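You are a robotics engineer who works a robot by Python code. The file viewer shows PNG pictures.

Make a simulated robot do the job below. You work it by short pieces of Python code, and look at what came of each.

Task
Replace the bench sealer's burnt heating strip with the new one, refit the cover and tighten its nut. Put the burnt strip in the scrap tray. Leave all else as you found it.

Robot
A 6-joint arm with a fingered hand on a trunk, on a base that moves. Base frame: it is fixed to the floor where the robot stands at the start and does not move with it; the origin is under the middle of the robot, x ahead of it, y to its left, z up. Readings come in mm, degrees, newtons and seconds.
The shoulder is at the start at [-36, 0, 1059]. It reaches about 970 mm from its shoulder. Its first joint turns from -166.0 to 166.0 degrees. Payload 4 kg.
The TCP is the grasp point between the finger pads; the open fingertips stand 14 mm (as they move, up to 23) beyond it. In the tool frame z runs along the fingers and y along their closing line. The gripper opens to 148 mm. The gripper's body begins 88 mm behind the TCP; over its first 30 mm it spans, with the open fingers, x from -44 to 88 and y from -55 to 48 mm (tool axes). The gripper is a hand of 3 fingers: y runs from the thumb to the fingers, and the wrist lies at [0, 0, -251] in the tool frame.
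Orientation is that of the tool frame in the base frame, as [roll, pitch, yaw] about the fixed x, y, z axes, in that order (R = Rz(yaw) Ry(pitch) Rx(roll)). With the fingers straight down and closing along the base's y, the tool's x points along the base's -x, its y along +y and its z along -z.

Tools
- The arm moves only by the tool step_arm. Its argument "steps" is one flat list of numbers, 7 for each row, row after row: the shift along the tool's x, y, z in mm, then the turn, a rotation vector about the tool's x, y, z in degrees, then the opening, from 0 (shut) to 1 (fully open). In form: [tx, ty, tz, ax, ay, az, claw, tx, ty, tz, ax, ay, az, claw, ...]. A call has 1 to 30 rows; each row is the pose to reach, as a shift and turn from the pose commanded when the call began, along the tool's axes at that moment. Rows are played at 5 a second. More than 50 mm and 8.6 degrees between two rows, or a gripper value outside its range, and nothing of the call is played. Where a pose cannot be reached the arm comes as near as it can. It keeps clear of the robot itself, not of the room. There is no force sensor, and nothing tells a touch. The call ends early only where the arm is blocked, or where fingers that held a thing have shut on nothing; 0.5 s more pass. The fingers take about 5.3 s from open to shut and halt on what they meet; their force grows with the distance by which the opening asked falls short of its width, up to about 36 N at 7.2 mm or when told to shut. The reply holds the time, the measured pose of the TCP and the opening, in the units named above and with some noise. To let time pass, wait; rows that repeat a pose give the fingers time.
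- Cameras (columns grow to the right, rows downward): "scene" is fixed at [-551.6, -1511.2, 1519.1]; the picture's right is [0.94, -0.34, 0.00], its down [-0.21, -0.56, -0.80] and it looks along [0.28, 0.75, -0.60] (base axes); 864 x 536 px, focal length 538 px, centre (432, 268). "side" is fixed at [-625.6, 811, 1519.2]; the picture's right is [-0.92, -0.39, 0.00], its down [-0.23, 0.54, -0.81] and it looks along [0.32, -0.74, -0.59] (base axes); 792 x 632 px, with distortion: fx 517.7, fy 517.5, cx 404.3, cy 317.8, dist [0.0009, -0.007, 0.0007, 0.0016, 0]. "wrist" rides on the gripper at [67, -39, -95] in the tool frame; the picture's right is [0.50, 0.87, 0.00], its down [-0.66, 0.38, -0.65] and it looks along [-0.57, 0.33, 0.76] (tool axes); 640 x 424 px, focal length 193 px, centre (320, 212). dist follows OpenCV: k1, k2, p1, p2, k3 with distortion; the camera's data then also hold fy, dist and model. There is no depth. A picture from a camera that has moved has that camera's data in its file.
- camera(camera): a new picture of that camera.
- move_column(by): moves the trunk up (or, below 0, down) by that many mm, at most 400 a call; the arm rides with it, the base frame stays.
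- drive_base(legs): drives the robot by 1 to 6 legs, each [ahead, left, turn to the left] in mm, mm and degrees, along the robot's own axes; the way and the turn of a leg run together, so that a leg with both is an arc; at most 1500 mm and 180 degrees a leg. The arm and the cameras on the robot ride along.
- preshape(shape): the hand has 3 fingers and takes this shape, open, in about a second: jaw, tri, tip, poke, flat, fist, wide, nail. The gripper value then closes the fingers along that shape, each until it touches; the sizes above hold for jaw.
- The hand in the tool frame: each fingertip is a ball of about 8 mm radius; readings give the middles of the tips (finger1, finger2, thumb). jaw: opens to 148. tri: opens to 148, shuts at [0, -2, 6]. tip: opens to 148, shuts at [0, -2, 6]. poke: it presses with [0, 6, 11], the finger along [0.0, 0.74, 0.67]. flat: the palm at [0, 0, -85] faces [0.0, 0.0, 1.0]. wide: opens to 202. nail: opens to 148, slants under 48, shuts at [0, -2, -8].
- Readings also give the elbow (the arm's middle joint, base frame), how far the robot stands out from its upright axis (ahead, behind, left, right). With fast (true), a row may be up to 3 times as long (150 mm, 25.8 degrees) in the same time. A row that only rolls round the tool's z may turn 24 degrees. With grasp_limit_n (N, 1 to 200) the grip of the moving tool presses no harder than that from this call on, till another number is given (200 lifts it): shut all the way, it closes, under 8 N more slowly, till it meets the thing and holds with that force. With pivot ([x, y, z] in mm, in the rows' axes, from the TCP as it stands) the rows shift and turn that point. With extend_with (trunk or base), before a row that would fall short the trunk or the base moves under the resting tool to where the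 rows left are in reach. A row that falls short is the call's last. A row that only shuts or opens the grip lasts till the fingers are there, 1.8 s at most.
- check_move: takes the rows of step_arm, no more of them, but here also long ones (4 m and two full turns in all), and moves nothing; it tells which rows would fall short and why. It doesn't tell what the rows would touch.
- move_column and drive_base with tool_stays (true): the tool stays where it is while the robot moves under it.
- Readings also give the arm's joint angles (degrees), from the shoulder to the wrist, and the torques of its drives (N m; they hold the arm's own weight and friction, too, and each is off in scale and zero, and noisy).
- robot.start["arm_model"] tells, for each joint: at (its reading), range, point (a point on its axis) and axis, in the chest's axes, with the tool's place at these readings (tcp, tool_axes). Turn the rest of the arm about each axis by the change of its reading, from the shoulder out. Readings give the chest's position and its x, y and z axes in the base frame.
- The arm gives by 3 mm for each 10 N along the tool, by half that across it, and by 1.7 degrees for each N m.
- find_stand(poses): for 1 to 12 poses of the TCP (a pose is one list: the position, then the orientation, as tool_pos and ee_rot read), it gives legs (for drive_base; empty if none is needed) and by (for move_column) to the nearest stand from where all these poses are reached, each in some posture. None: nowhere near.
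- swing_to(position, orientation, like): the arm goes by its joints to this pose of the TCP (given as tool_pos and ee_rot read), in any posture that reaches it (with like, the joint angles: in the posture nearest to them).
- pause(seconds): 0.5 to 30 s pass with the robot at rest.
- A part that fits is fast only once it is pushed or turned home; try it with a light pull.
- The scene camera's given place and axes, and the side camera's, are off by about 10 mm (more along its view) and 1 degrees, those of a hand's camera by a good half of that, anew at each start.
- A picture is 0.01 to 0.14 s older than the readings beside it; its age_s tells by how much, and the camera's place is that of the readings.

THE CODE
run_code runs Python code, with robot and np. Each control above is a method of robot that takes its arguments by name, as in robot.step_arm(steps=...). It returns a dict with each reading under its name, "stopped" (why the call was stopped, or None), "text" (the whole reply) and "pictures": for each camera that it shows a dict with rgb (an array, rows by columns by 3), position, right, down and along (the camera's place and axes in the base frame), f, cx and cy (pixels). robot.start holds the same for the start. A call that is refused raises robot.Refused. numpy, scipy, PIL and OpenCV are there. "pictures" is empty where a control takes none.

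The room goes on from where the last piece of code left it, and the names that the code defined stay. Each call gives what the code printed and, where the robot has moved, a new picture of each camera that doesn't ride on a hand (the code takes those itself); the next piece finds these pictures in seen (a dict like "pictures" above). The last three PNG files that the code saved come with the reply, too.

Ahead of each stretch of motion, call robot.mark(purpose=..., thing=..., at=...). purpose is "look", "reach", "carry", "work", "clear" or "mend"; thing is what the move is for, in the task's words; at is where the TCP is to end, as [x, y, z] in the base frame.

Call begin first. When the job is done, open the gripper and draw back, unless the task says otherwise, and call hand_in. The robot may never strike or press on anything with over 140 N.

Request:
begin()

```text
The code runs in /workdir/runs/start0.
clock: 0.0
tool_pos: [403.8, -197.7, 1046.2]
ee_rot: [-179.9, 0.0, -180.0]
grip_width: 148.0
shape: jaw
fingertips: [[71.1, 41.8, 6.1], [-71.5, 41.7, 5.7], [-0.7, -82.1, 6.5]]
joint angles: [26.8, 9.0, 0.0, 96.3, 5.0, 65.8, -118.5]
joint torques: [1.64, -15.23, -0.54, -6.57, 0.05, -0.05, 0.0]
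elbow: [110.5, -43.4, 1403.2]
trunk travel left (down, up): [-211.0, 106.0]
robot x, y, heading: [1.2, 0.2, 0.0]
stands out: [486.0, 306.0, 362.0, 289.0]
chest position: [-66.8, 0.1, 1064.1]
chest axes: [[0.9846, 0.0, -0.1745], [0.0, 1.0, 0.0], [0.1745, 0.0, 0.9846]]
at 0 s; pictures: scene, side
```

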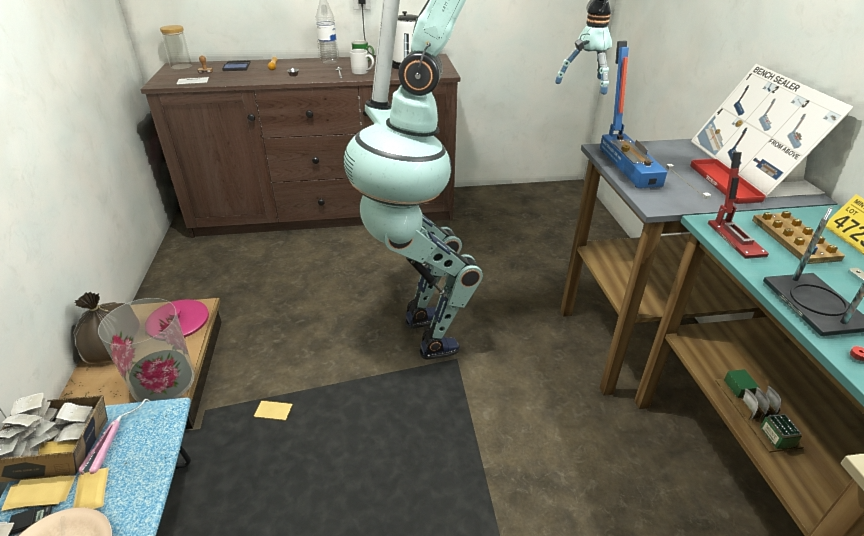

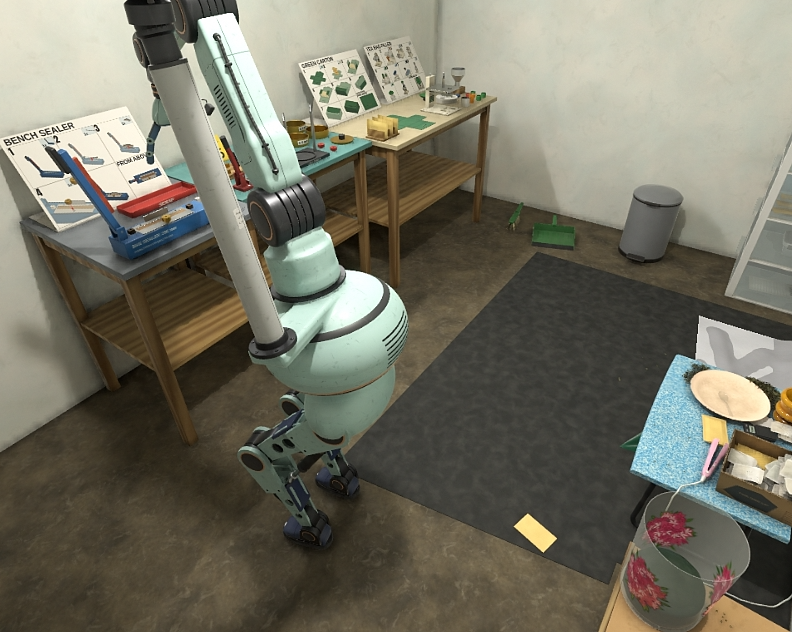

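```python
from PIL import Image
import cv2
print(robot.start.keys())
print(robot.start['arm_model'])
def cam(n):
    r=robot.camera(camera=n); return r['pictures'][n]
def crop(p,box,s,name):
    im=Image.fromarray(p['rgb']).crop(box); im=im.resize((int(im.width*s),int(im.height*s)),Image.LANCZOS); im.save(name)
sc=cam('scene'); sd=cam('side'); w=cam('wrist')
print({k:v for k,v in w.items() if k!='rgb'})
crop(sc,(560,20,864,260),4,'a.png')
crop(sd,(0,80,260,300),4.5,'b.png')
crop(w,(0,0,640,424),2,'c.png')
```

```text
dict_keys(['stopped', 'text', 'clock', 'tool_pos', 'ee_rot', 'grip_width', 'shape', 'fingertips', 'joint angles', 'joint torques', 'elbow', 'trunk travel left (down, up)', 'robot x, y, heading', 'stands out', 'chest position', 'chest axes', 'pictures', 'arm_model'])
{'at': [26.79, 8.98, 0.0, 96.35, 4.95, 65.76, -118.47], 'range': [[-164.0, 164.0], [-84.0, 118.0], [0.0, 0.0], [2.0, 147.0], [-164.0, 164.0], [-115.0, 115.0], [-172.0, 172.0]], 'point': [[30.0, 0.0, -167.5], [30.0, 0.0, 0.0], [45.7, -7.9, 110.9], [115.7, -43.3, 363.9], [219.9, -95.9, 371.3], [422.2, -198.0, 309.2], [434.4, -198.0, 240.3]], 'axis': [[0.0, 0.0, -1.0], [0.4507, 0.8927, 0.0], [0.0, 0.0, 0.0], [0.4507, 0.8927, 0.0], [0.8609, -0.4347, -0.2643], [0.4694, 0.879, 0.0833], [0.1747, 0.0, -0.9846]], 'slides': [False, False, False, False, False, False, False], 'tcp': [466.0, -198.0, 62.4], 'tool_axes': [[-0.9846, 0.0, -0.1747], [0.0, 1.0, 0.0], [0.1747, 0.0, -0.9846]]}
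{'position': array([ 336.9, -236.5, 1140.1]), 'right': array([-4.988e-01,  8.667e-01, -7.000e-04]), 'down': array([0.6553, 0.3775, 0.6542]), 'along': array([ 0.5673,  0.3259, -0.7563]), 'f': 193.1, 'cx': 320.0, 'cy': 212.0, 'age_s': 0.038}
at 0 s; pictures: a.png, b.png, c.png
```

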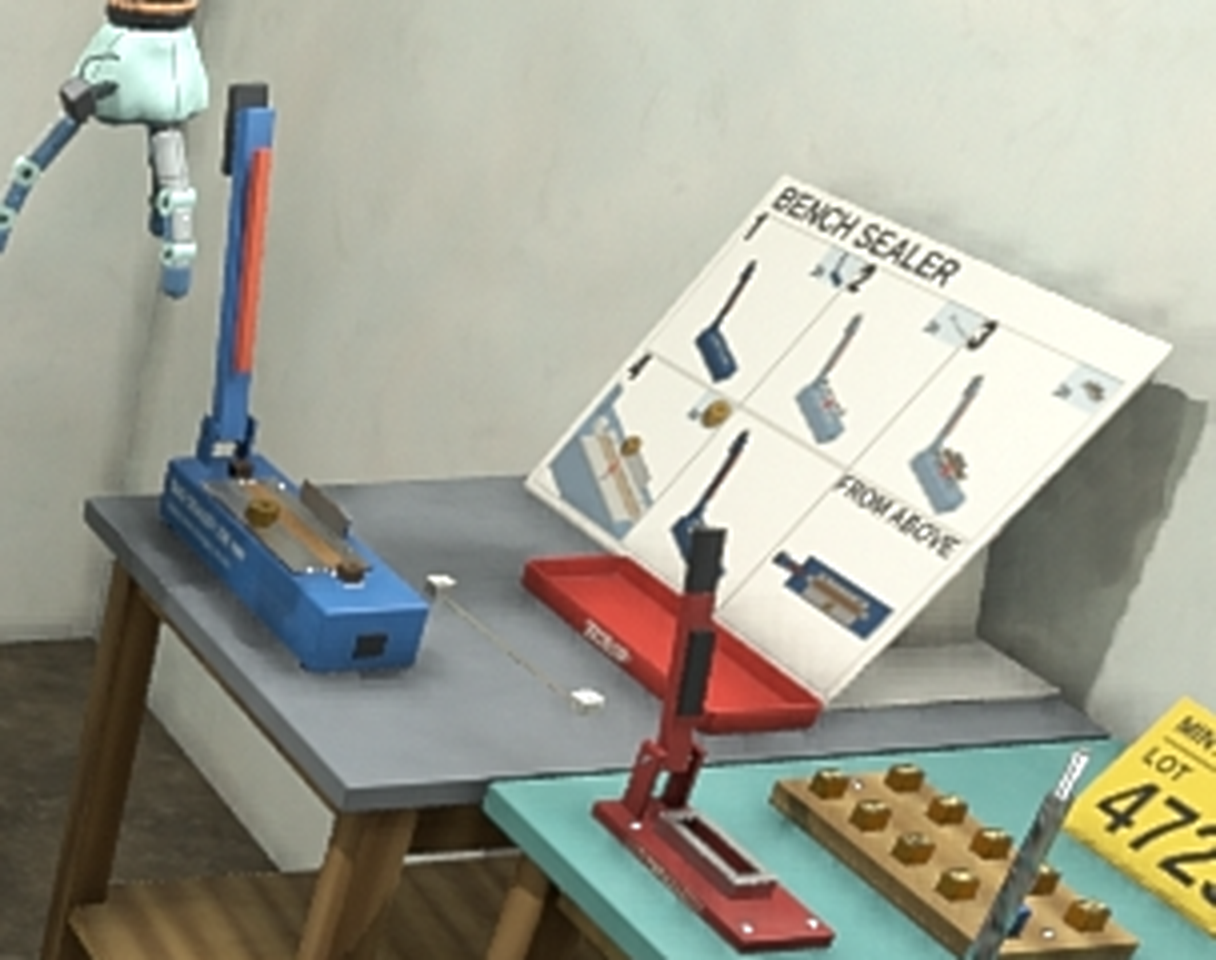

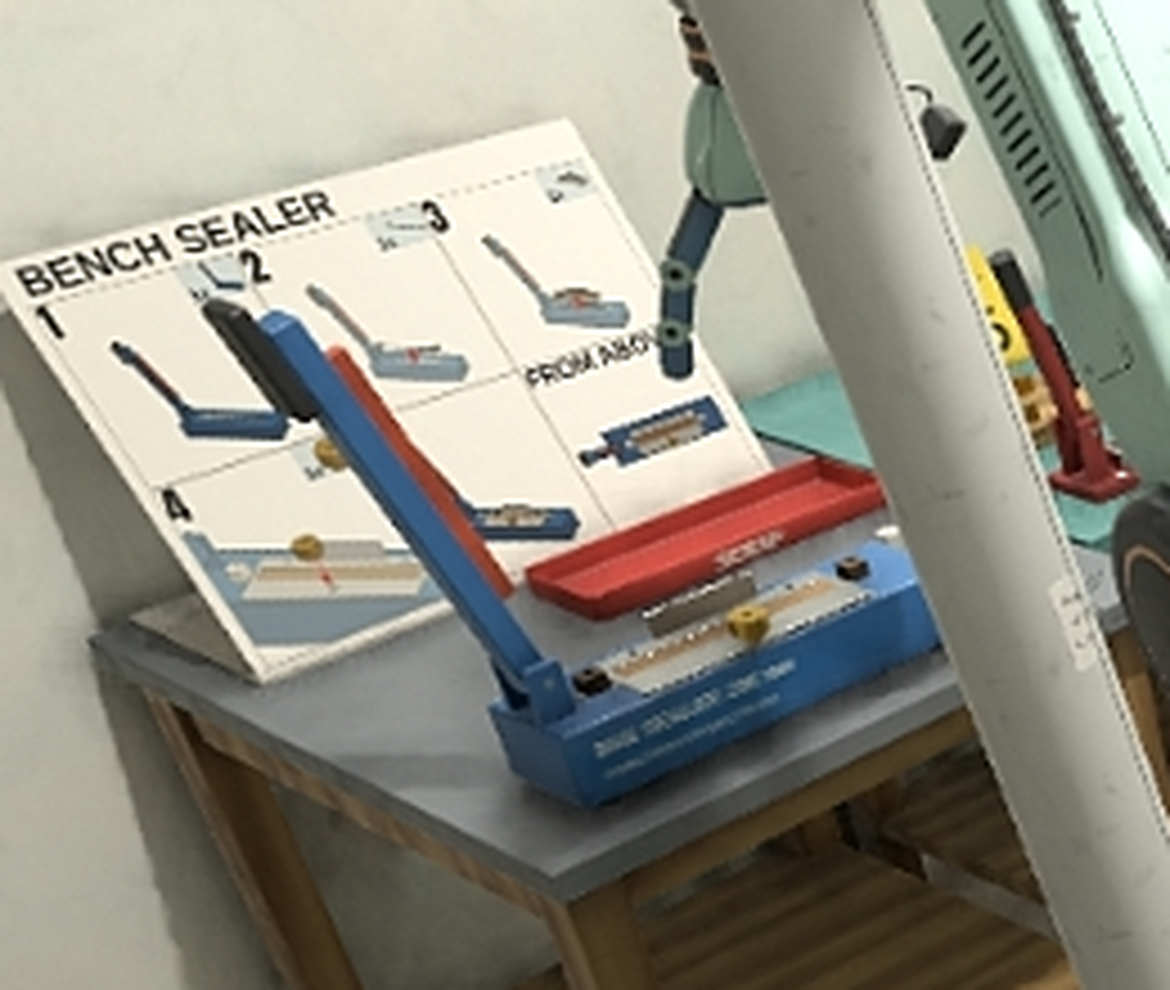

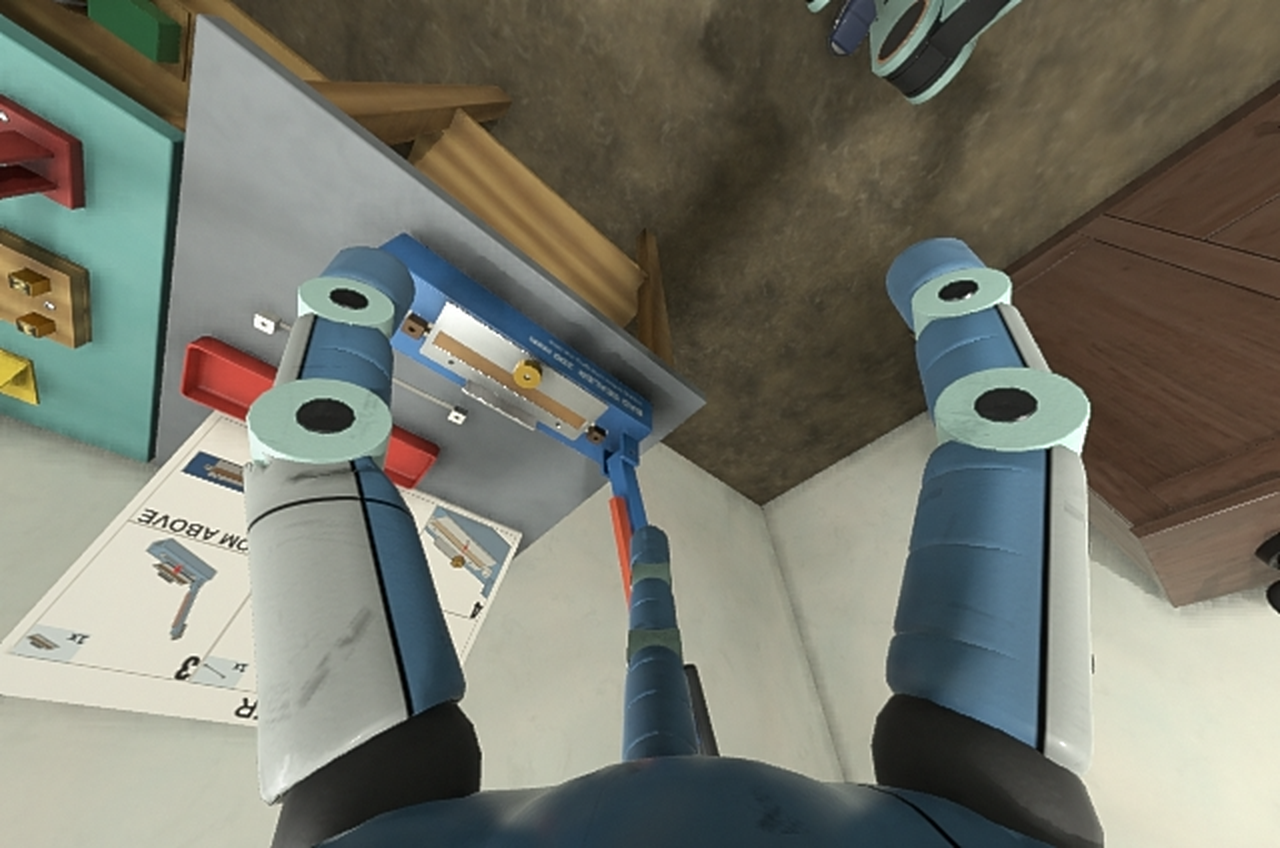

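```python
from scipy.spatial.transform import Rotation as Rot
def camavg(n,k=8):
    ps=[cam(n) for _ in range(k)]
    p=dict(ps[-1]); p['rgb']=np.clip(np.mean([q['rgb'].astype(float) for q in ps],0)+.5,0,255).astype(np.uint8)
    for key in ['position','right','down','along']:
        p[key]=np.mean([q[key] for q in ps],0)
    return p
def ray(p,u,v):
    fx=p['f']; fy=p.get('fy',fx)
    x=(u-p['cx'])/fx; y=(v-p['cy'])/fy
    if p.get('dist') is not None:
        K=np.array([[fx,0,p['cx']],[0,fy,p['cy']],[0,0,1.]])
        x,y=cv2.undistortPoints(np.array([[[u,v]]],float),K,np.array(p['dist'],float))[0,0]
    d=np.array(p['right'])*x+np.array(p['down'])*y+np.array(p['along'])
    return np.array(p['position'],float),d/np.linalg.norm(d)
def proj(p,X):
    d=np.array(X,float)-p['position']
    z=d@np.array(p['along']); x=d@np.array(p['right'])/z; y=d@np.array(p['down'])/z
    if p.get('dist') is not None:
        k1,k2,p1,p2,k3=p['dist']; r2=x*x+y*y; s=1+k1*r2+k2*r2**2+k3*r2**3
        x,y=x*s+2*p1*x*y+p2*(r2+2*x*x), y*s+p1*(r2+2*y*y)+2*p2*x*y
    return np.stack([p['cx']+p['f']*x,p['cy']+p.get('fy',p['f'])*y],-1)
def tri(*obs):
    A=np.zeros((3,3));b=np.zeros(3);rs=[]
    for p,u,v in obs:
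        o,d=ray(p,u,v);M=np.eye(3)-np.outer(d,d);A+=M;b+=M@o;rs.append((o,M))
    X=np.linalg.solve(A,b)
    return X.round(1),[round(float(np.linalg.norm(M@(X-o))),1) for o,M in rs]
def onz(p,u,v,z):
    o,d=ray(p,u,v); return (o+d*(z-o[2])/d[2]).round(1)
from PIL import ImageDraw
def gcrop(p,box,s,name,step=10):
    im=Image.fromarray(p['rgb']).crop(box); im=im.resize((int(im.width*s),int(im.height*s)),Image.BICUBIC)
    d=ImageDraw.Draw(im)
    for u in range((box[0]//step+1)*step,box[2],step):
        x=(u-box[0])*s; d.line([x,0,x,8],fill=(255,255,0)); d.text((x+2,8),str(u),fill=(255,0,255))
    for v in range((box[1]//step+1)*step,box[3],step):
        y=(v-box[1])*s; d.line([0,y,8,y],fill=(255,255,0)); d.text((10,y-5),str(v),fill=(255,0,255))
    im.save(name)
sc0=camavg('scene');sd0=camavg('side');w0=camavg('wrist')
print({k:v for k,v in sd0.items() if k!='rgb'})
gcrop(sc0,(590,120,730,210),9,'a.png')
gcrop(sd0,(100,180,220,270),10,'b.png')
gcrop(w0,(180,110,340,250),7,'c.png')
```

```text
{'position': array([-625.6,  811. , 1519.2]), 'right': array([-0.9204, -0.3909,  0.    ]), 'down': array([-0.2306,  0.543 , -0.8075]), 'along': array([ 0.3157, -0.7432, -0.5899]), 'f': 517.7, 'cx': 404.3, 'cy': 317.8, 'fy': 517.5, 'dist': array([ 0.0009, -0.007 ,  0.0007,  0.0016,  0.    ]), 'model': 'radial', 'age_s': 0.014}
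at 0 s; pictures: a.png, b.png, c.png
```

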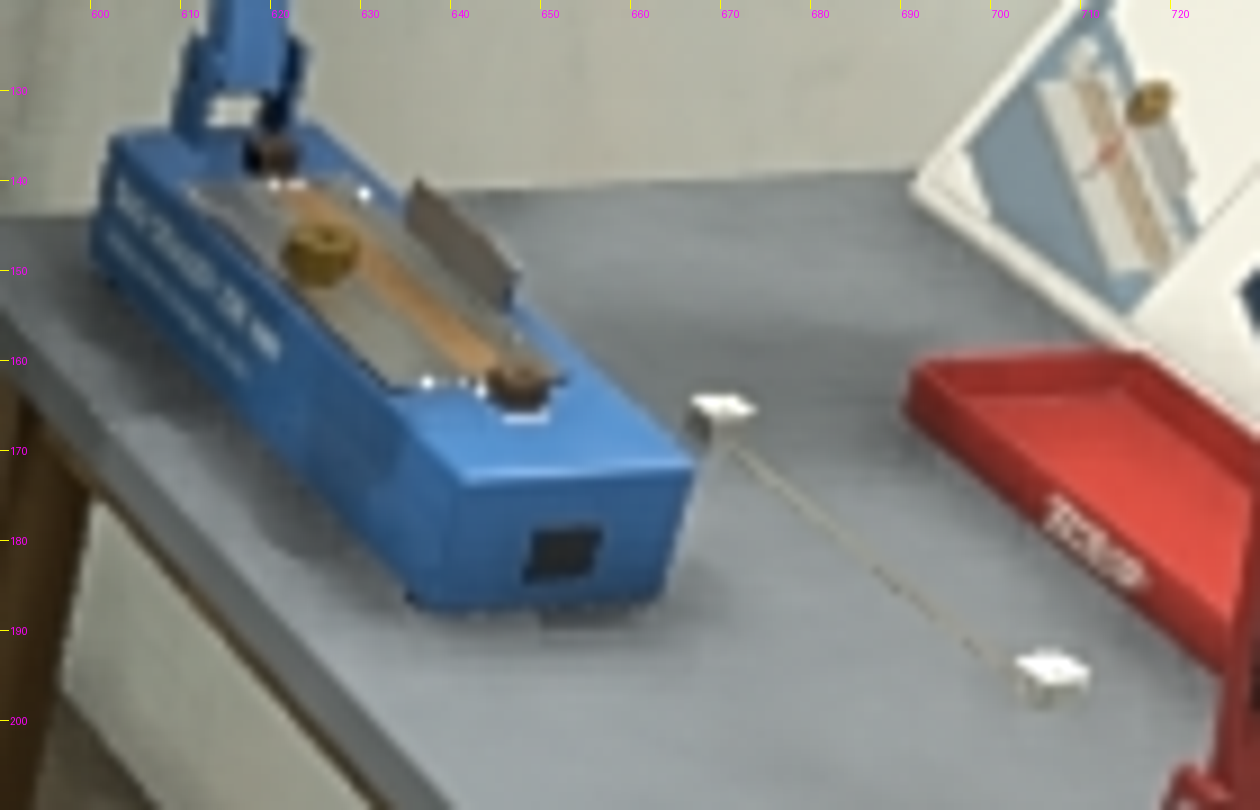

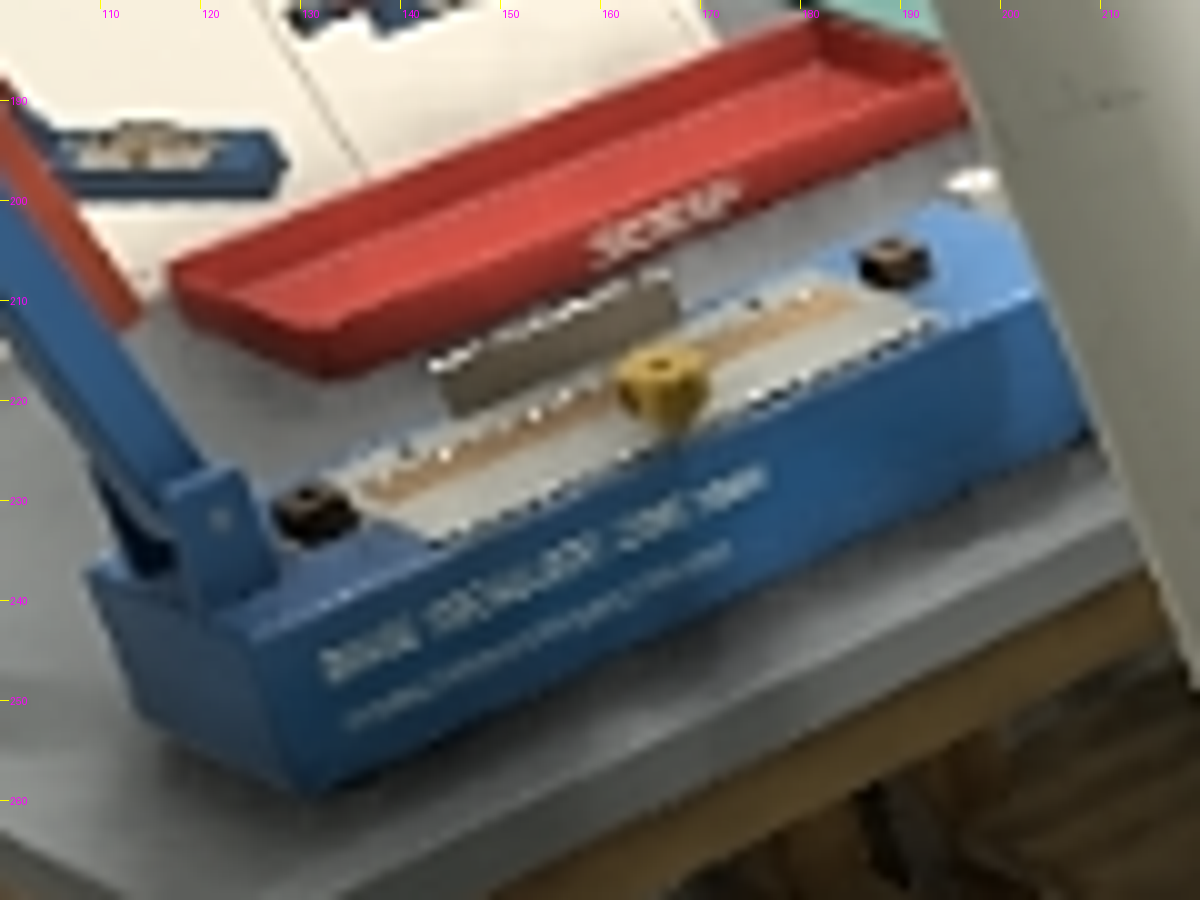

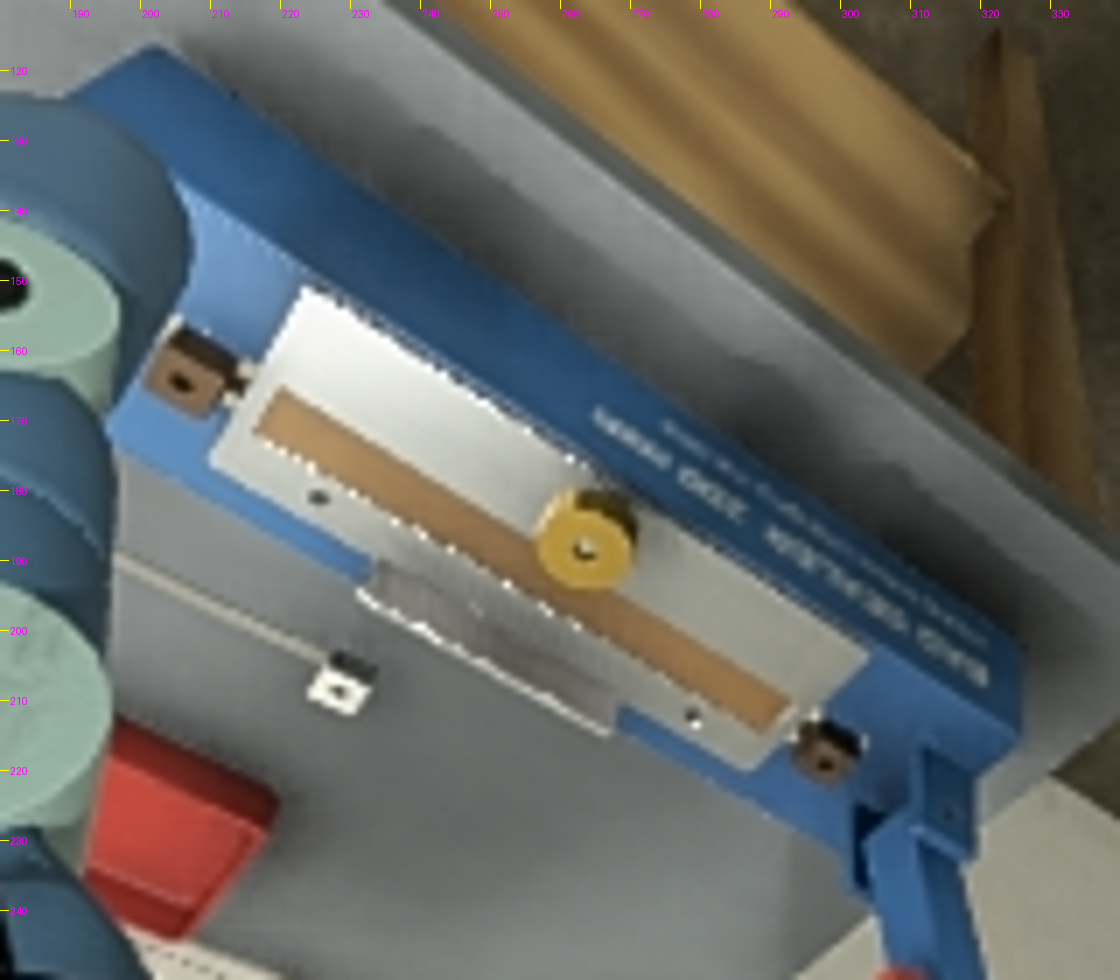

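```python
def A(x,y):return (sc0,590+x/9,120+y/9)
def B(x,y):return (sd0,100+x/10,180+y/10)
def C(x,y):return (w0,180+x/7,110+y/7)
F={'nut':[A(324,240),B(660,364),C(586,547)],
'endR':[A(520,372),B(893,248),C(181,382)],
'endL':[A(272,142),B(311,497),C(826,763)],
'tabL':[A(418,181),B(432,368),C(610,735)],
'tabR':[A(520,272),B(668,273),C(358,595)],
'covFL':[A(187,188),B(435,543),C(870,657)],
'covFR':[A(392,387),B(940,320),C(305,288)],
'bodyFL':[A(112,138),B(250,640),C(1018,738)],
'newL':[A(723,405),C(339,692)],
'newR':[A(1052,667),B(972,180),(w0,132.3,162.2)],
'trayFL':[A(915,360),B(322,330),C(270,830)]}
for k,o in F.items(): print(k,tri(*o), tri(*o[:2]))
print(tri((sc0,581.5,145),(sd0,123,275),(w0,352.5,202)))
crop(sc0,(685,55,860,205),7,'a.png'); crop(sd0,(0,100,180,240),7,'b.png'); 
im=Image.fromarray(w0['rgb']).crop((0,190,280,380)).rotate(180).resize((1400,950),Image.BICUBIC); im.save('c.png')
```

```text
nut (array([ 578.5, -227.5,  829.9]), [19.9, 25.2, 6.0]) (array([ 582.3, -228.3,  830.9]), [22.4, 22.4])
endR (array([ 583.4, -332.1,  825.1]), [20.2, 24.3, 4.6]) (array([ 586.4, -331.2,  825.7]), [22.2, 22.2])
endL (array([ 626. , -132.8,  821.2]), [19.1, 23.5, 5.7]) (array([ 629.4, -134.6,  821.9]), [21.1, 21.1])
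tabL (array([ 640.5, -197.9,  830.3]), [19.7, 24.4, 5.2]) (array([ 643.3, -198.8,  831.5]), [22.0, 22.0])
tabR (array([ 623.2, -277.4,  831.6]), [19.9, 24.1, 4.5]) (array([ 625.8, -277.6,  832.6]), [22.0, 22.0])
covFL (array([ 587. , -138.1,  811.5]), [19.3, 23.6, 6.2]) (array([ 591.1, -140.4,  812. ]), [21.3, 21.3])
covFR (array([ 548.9, -312. ,  815.8]), [19.5, 24.4, 5.6]) (array([ 552.7, -311. ,  816.2]), [21.9, 21.9])
bodyFL (array([596.9, -78.3, 806.7]), [20.1, 24.3, 6.4]) (array([601.3, -80.6, 806.9]), [22.0, 22.0])
newL (array([ 728.2, -280.2,  751.1]), [8.0, 8.0]) (array([ 728.2, -280.2,  751.1]), [8.0, 8.0])
newR (array([ 694.8, -480.4,  770.6]), [22.4, 25.7, 4.5]) (array([ 697.9, -478.5,  770.5]), [23.9, 23.9])
trayFL (array([ 803.3, -288.6,  775.2]), [20.8, 23.6, 3.2]) (array([ 804.5, -289.6,  776.3]), [22.2, 22.2])
(array([564.4, -16.1, 749.9]), [19.1, 21.8, 6.1])
at 0 s; pictures: a.png, b.png, c.png
```

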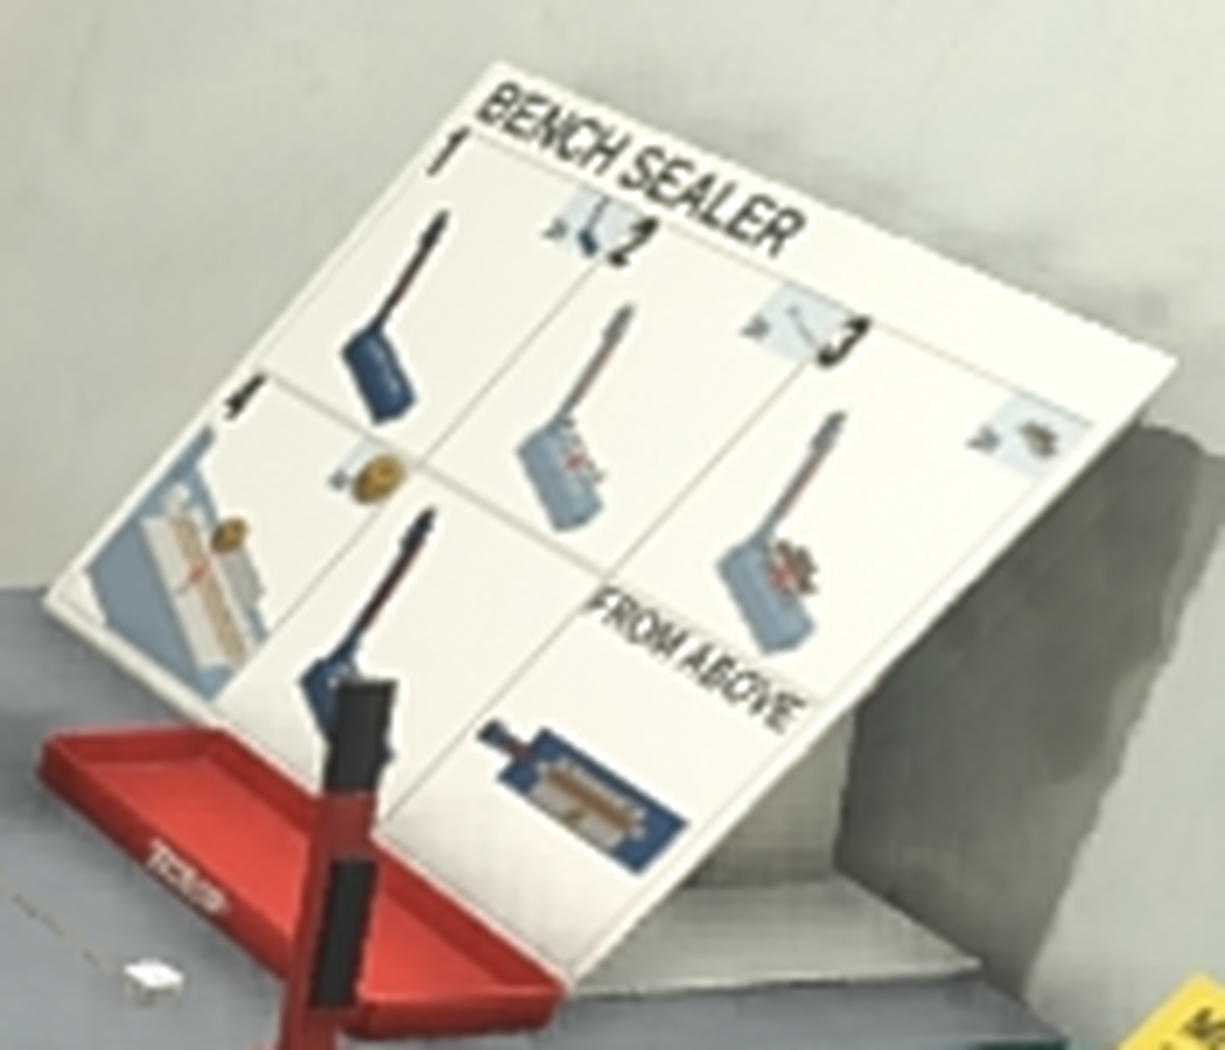

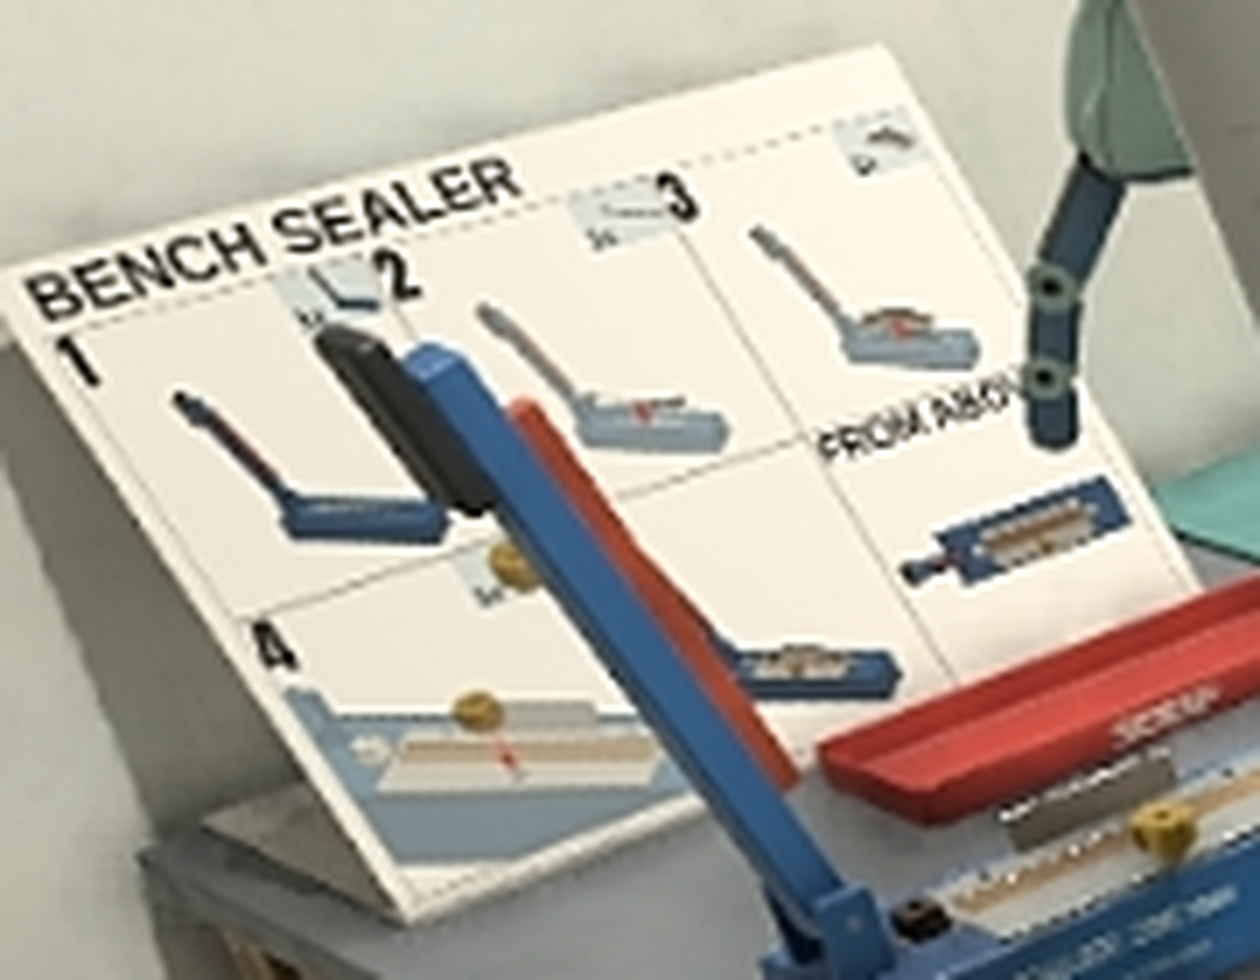

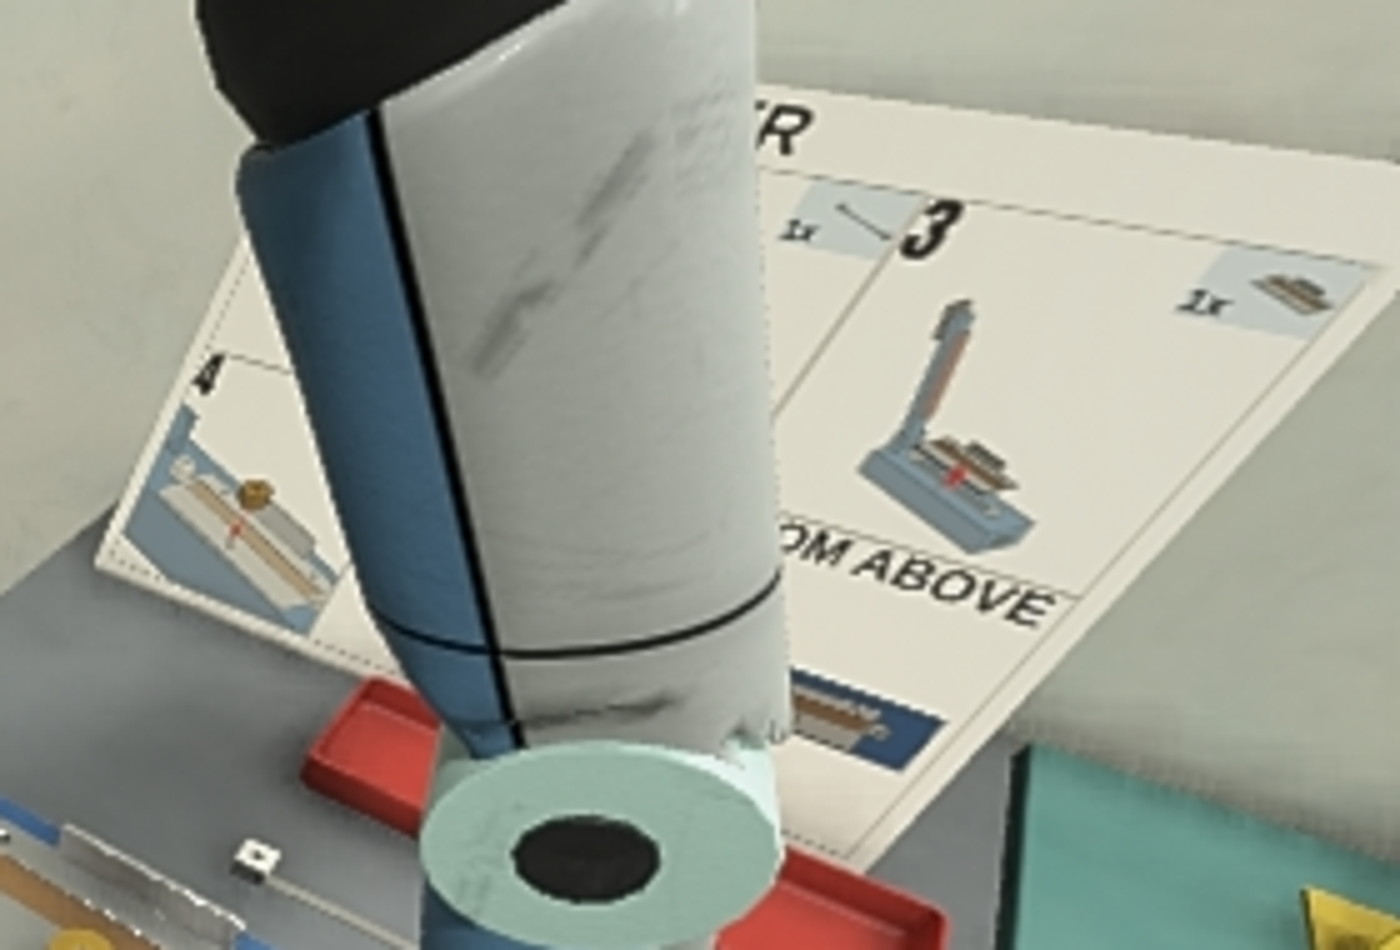

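```python
for n,uv in dict(FL=(352.5,202),FR=(99,7),BR=(76,230),newL=(228.4,208.9),newR=(132.3,162.2),trayFR=(93,172),trayBR=(90,199),trayFL=(218.5,228.5),trayBL=(206,244),cardL=(261,266),cardR=(107,206)).items(): print(n,onz(w0,*uv,755))
print('knee',tri((sc0,470,277),(sd0,292,403)),tri((sc0,452,243),(sd0,253,457)))
print('lever top',tri((sc0,622,42),(sd0,50,147)))
def R_of(yaw): # fingers down; yaw = direction (deg) of tool y minus 90
    return Rot.from_euler('z',yaw,degrees=True)*Rot.from_euler('xyz',[180,0,180],degrees=True)
def pose(p,yaw): return list(map(float,p))+list(map(float,R_of(yaw).as_euler('xyz',degrees=True)))
P=[pose((580,-228,825),0),pose((580,-228,825),120),pose((580,-228,825),-120),pose((580,-228,950),0),pose((630,-238,825),78),pose((712,-380,760),78),pose((820,-430,770),78),pose((820,-430,880),78),pose((560,-470,765),78)]
print(robot.find_stand(poses=P))
```

```text
FL [555.9 -16.1 755. ]
FR [ 454.4 -519.8  755. ]
BR [1034.9 -643.6  755. ]
newL [ 735.5 -282.4  755. ]
newR [ 704.8 -492.3  755. ]
trayFR [ 776.9 -569.8  755. ]
trayBR [ 875.1 -589.   755. ]
trayFL [ 824.  -290.1  755. ]
trayBL [ 914.  -309.8  755. ]
cardL [ 943.6 -124.5  755. ]
cardR [ 881.5 -555.1  755. ]
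knee (array([ 127.6, -109.1,  340.1]), [21.6, 21.6]) (array([131.4, 107.1, 339.1]), [6.5, 6.5])
lever top (array([ 656.2,  -12.3, 1091.5]), [24.4, 24.4])
{'stopped': None, 'text': 'legs: [[300.0, -225.0, 0.0]]\nby: 100.0', 'legs': [[300.0, -225.0, 0.0]], 'by': 100.0, 'pictures': {}}
at 0 s; pictures: scene, side
```

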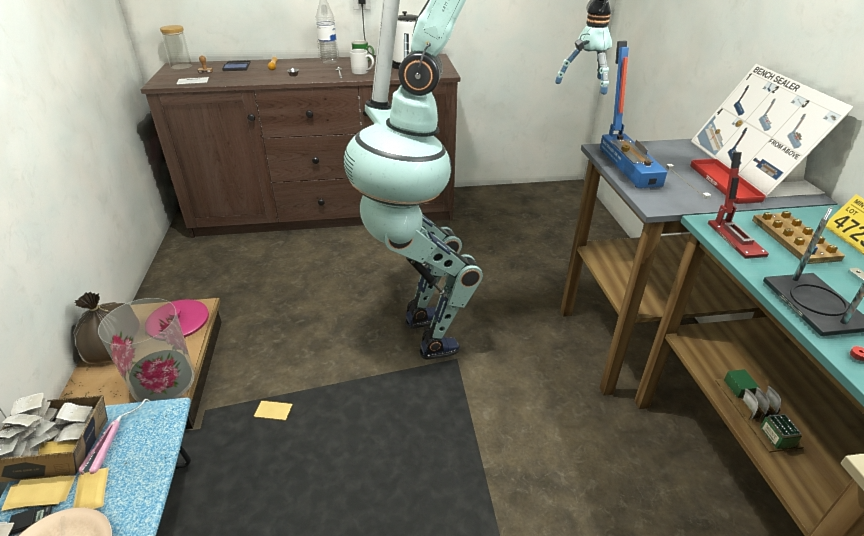

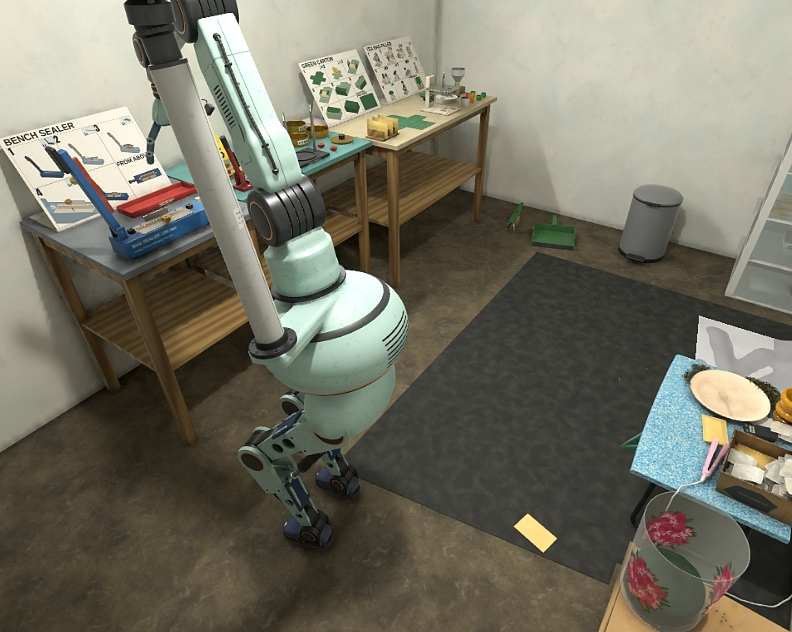

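```python
from scipy.optimize import least_squares
AM=robot.start['arm_model']
def fk(q,chest_p,chest_ax):
    R=np.eye(3);t=np.zeros(3)
    for i in range(7):
        a=np.array(AM['axis'][i]);
        if not a.any(): continue
        p=np.array(AM['point'][i]);Ri=Rot.from_rotvec(a/np.linalg.norm(a)*np.radians(q[i]-AM['at'][i])).as_matrix()
        t=R@(p-Ri@p)+t; R=R@Ri
    Cx=np.array(chest_ax).T
    return np.array(chest_p)+Cx@(R@np.array(AM['tcp'])+t), Cx@R@np.array(AM['tool_axes']).T
def ik(p,Rm,cp,ca,q0=None):
    q0=np.array(AM['at'] if q0 is None else q0,float)
    def f(q):
        a,b=fk(q,cp,ca); return np.r_[a-p,200*Rot.from_matrix(b@Rm.T).as_rotvec(),q[2]]
    s=least_squares(f,q0); q=s.x.copy(); q[6]=(q[6]+180)%360-180
    return q.round(0),round(s.cost,2)
cp=np.array(robot.start['chest position'])+[225,-280,0]; ca=robot.start['chest axes']
for p,y in [((580,-228,825),0),((580,-228,825),-102),((580,-228,950),-102),((712,-380,765),-98),((830,-430,770),-102),((830,-430,880),-102),((560,-470,765),-102),((760,-170,765),-102)]:
    print(p,y,ik(np.array(p),R_of(y).as_matrix(),cp,ca))
print('press top',tri((sc0,736,150),(sd0,224,136)))
print('card top',tri((sc0,852,106),(sd0,126,107)),tri((sc0,755,64),(sd0,-1,139)))
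```

```text
(580, -228, 825) 0 (array([ -8.,  18.,   0., 126.,  -3.,  26., -80.]), np.float64(0.0))
(580, -228, 825) -102 (array([ -8.,  18.,  -0., 126.,  -3.,  26.,  22.]), np.float64(0.0))
(580, -228, 950) -102 (array([ -8.,   3.,  -0., 121.,  -2.,  46.,  21.]), np.float64(0.0))
(712, -380, 765) -98 (array([11., 39.,  0., 97.,  3., 35., -5.]), np.float64(0.0))
(830, -430, 770) -102 (array([13., 55., -0., 60.,  3., 55., -3.]), np.float64(0.0))
(830, -430, 880) -102 (array([14., 46., -0., 59.,  3., 65., -2.]), np.float64(0.0))
(560, -470, 765) -102 (array([ 27.,  30.,   0., 121.,  13.,  21., -27.]), np.float64(0.0))
(760, -170, 765) -102 (array([-11.,  44.,   0.,  85.,  -3.,  42.,  25.]), np.float64(0.0))
press top (array([ 618.6, -582.3,  965.2]), [22.8, 22.8])
card top (array([1015.2, -560. , 1024. ]), [24.7, 24.7]) (array([1098.6, -152.4, 1018.2]), [25.7, 25.7])
at 0 s; pictures: none, as the robot has not moved
```

```python
robot.mark(purpose='reach',thing='bench sealer',at=[629,-463,1046])
r=robot.drive_base(legs=[[225,-265,0]])
print(r['text'])
w1=camavg('wrist'); crop(w1,(0,0,640,424),2,'c.png')
```

```text
clock: 3.0
tool_pos: [623.6, -463.4, 1044.7]
ee_rot: [-180.0, -0.1, -179.8]
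grip_width: 148.0
shape: jaw
fingertips: [[71.1, 41.8, 6.1], [-71.5, 41.7, 5.7], [-0.7, -82.1, 6.5]]
joint angles: [26.8, 9.0, 0.0, 96.3, 5.0, 65.8, -118.5]
joint torques: [1.46, -15.42, -0.74, -6.32, 0.05, -0.16, 0.0]
elbow: [331.0, -307.9, 1403.0]
trunk travel left (down, up): [-211.0, 106.0]
robot x, y, heading: [220.3, -269.7, 0.2]
stands out: [486.0, 306.0, 363.0, 289.0]
chest position: [152.5, -267.3, 1064.4]
chest axes: [[0.9847, 0.0031, -0.1742], [-0.0032, 1.0, -0.0003], [0.1742, 0.0008, 0.9847]]
at 3 s; pictures: scene, side, c.png
```

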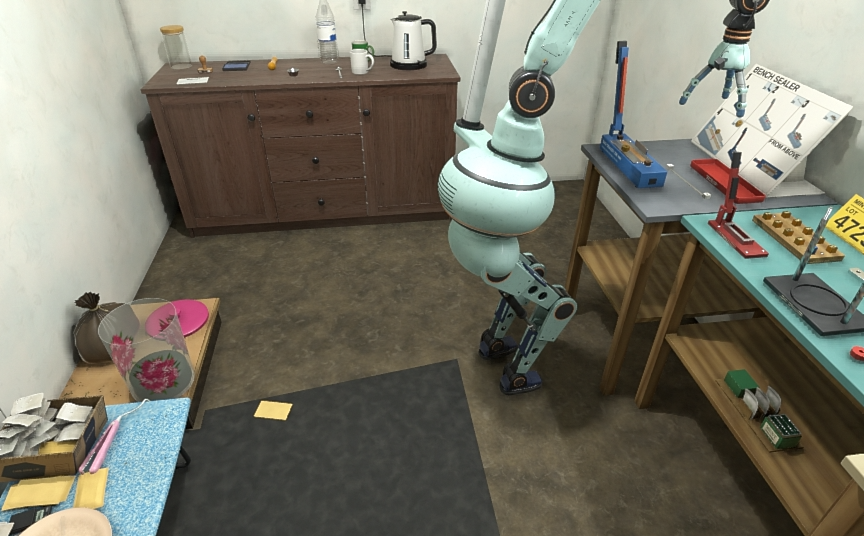

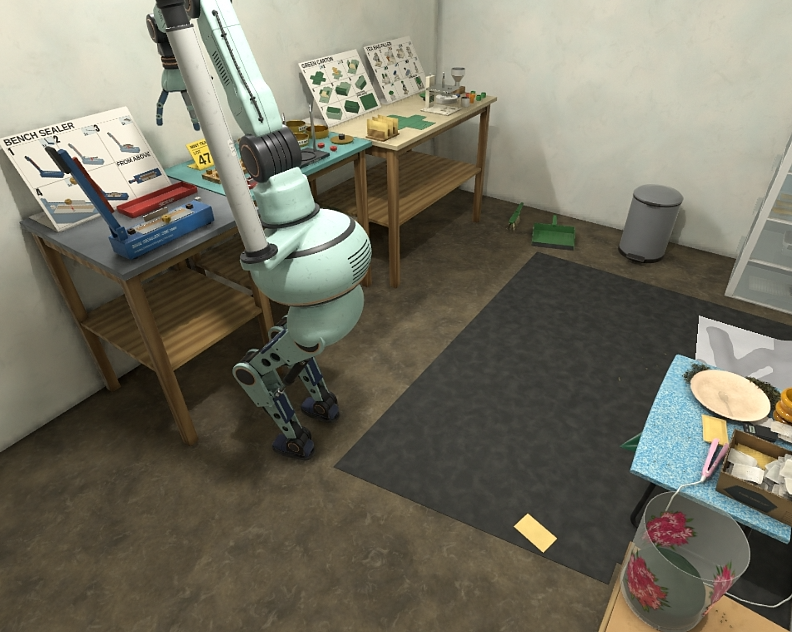

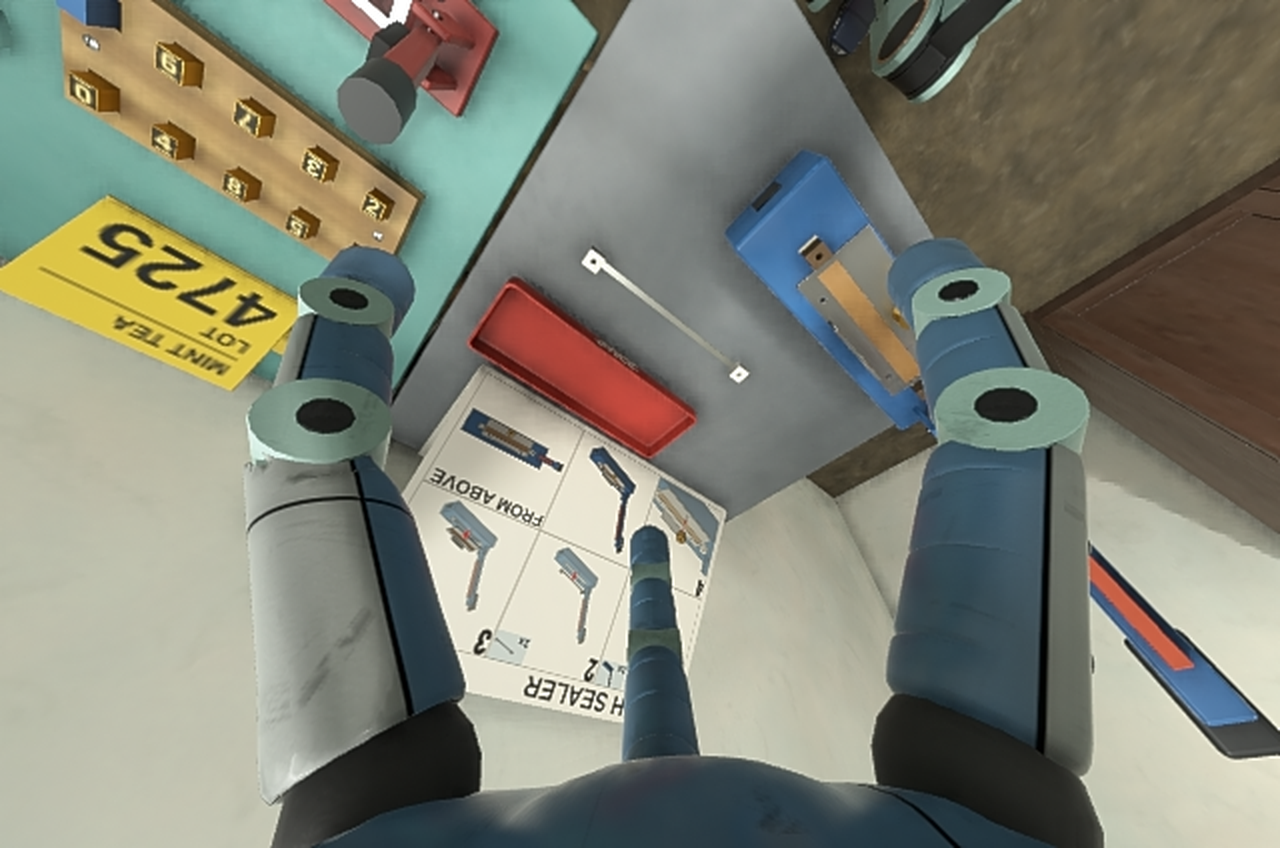

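```python
from scipy.spatial.transform import Slerp
def snap(k=12,n='wrist'):
    rs=[robot.camera(camera=n) for _ in range(k)]
    ps=[r['pictures'][n] for r in rs]
    p=dict(ps[-1]); p['img']=np.mean([q['rgb'].astype(np.float32) for q in ps],0); p['rgb']=np.clip(p['img']+.5,0,255).astype(np.uint8)
    for key in ['position','right','down','along']: p[key]=np.mean([q[key] for q in ps],0)
    p['rs']=[{k:v for k,v in r.items() if k!='pictures'} for r in rs]
    return p
w1=snap()
print(w1['rs'][0].keys())
print([r.get('tool_pos') for r in w1['rs']],[r.get('ee_rot') for r in w1['rs']])
print([cam('wrist')['position'] for _ in range(4)])
gcrop(w1,(280,100,460,230),7,'c.png')
sc1=camavg('scene');sd1=camavg('side')
```

```text
dict_keys(['stopped', 'text', 'taken'])
[None, None, None, None, None, None, None, None, None, None, None, None] [None, None, None, None, None, None, None, None, None, None, None, None]
[array([ 556.2, -501.5, 1140.5]), array([ 556.2, -501.5, 1140.5]), array([ 556.2, -501.5, 1140.5]), array([ 556.2, -501.5, 1140.5])]
at 3 s; pictures: c.png
```

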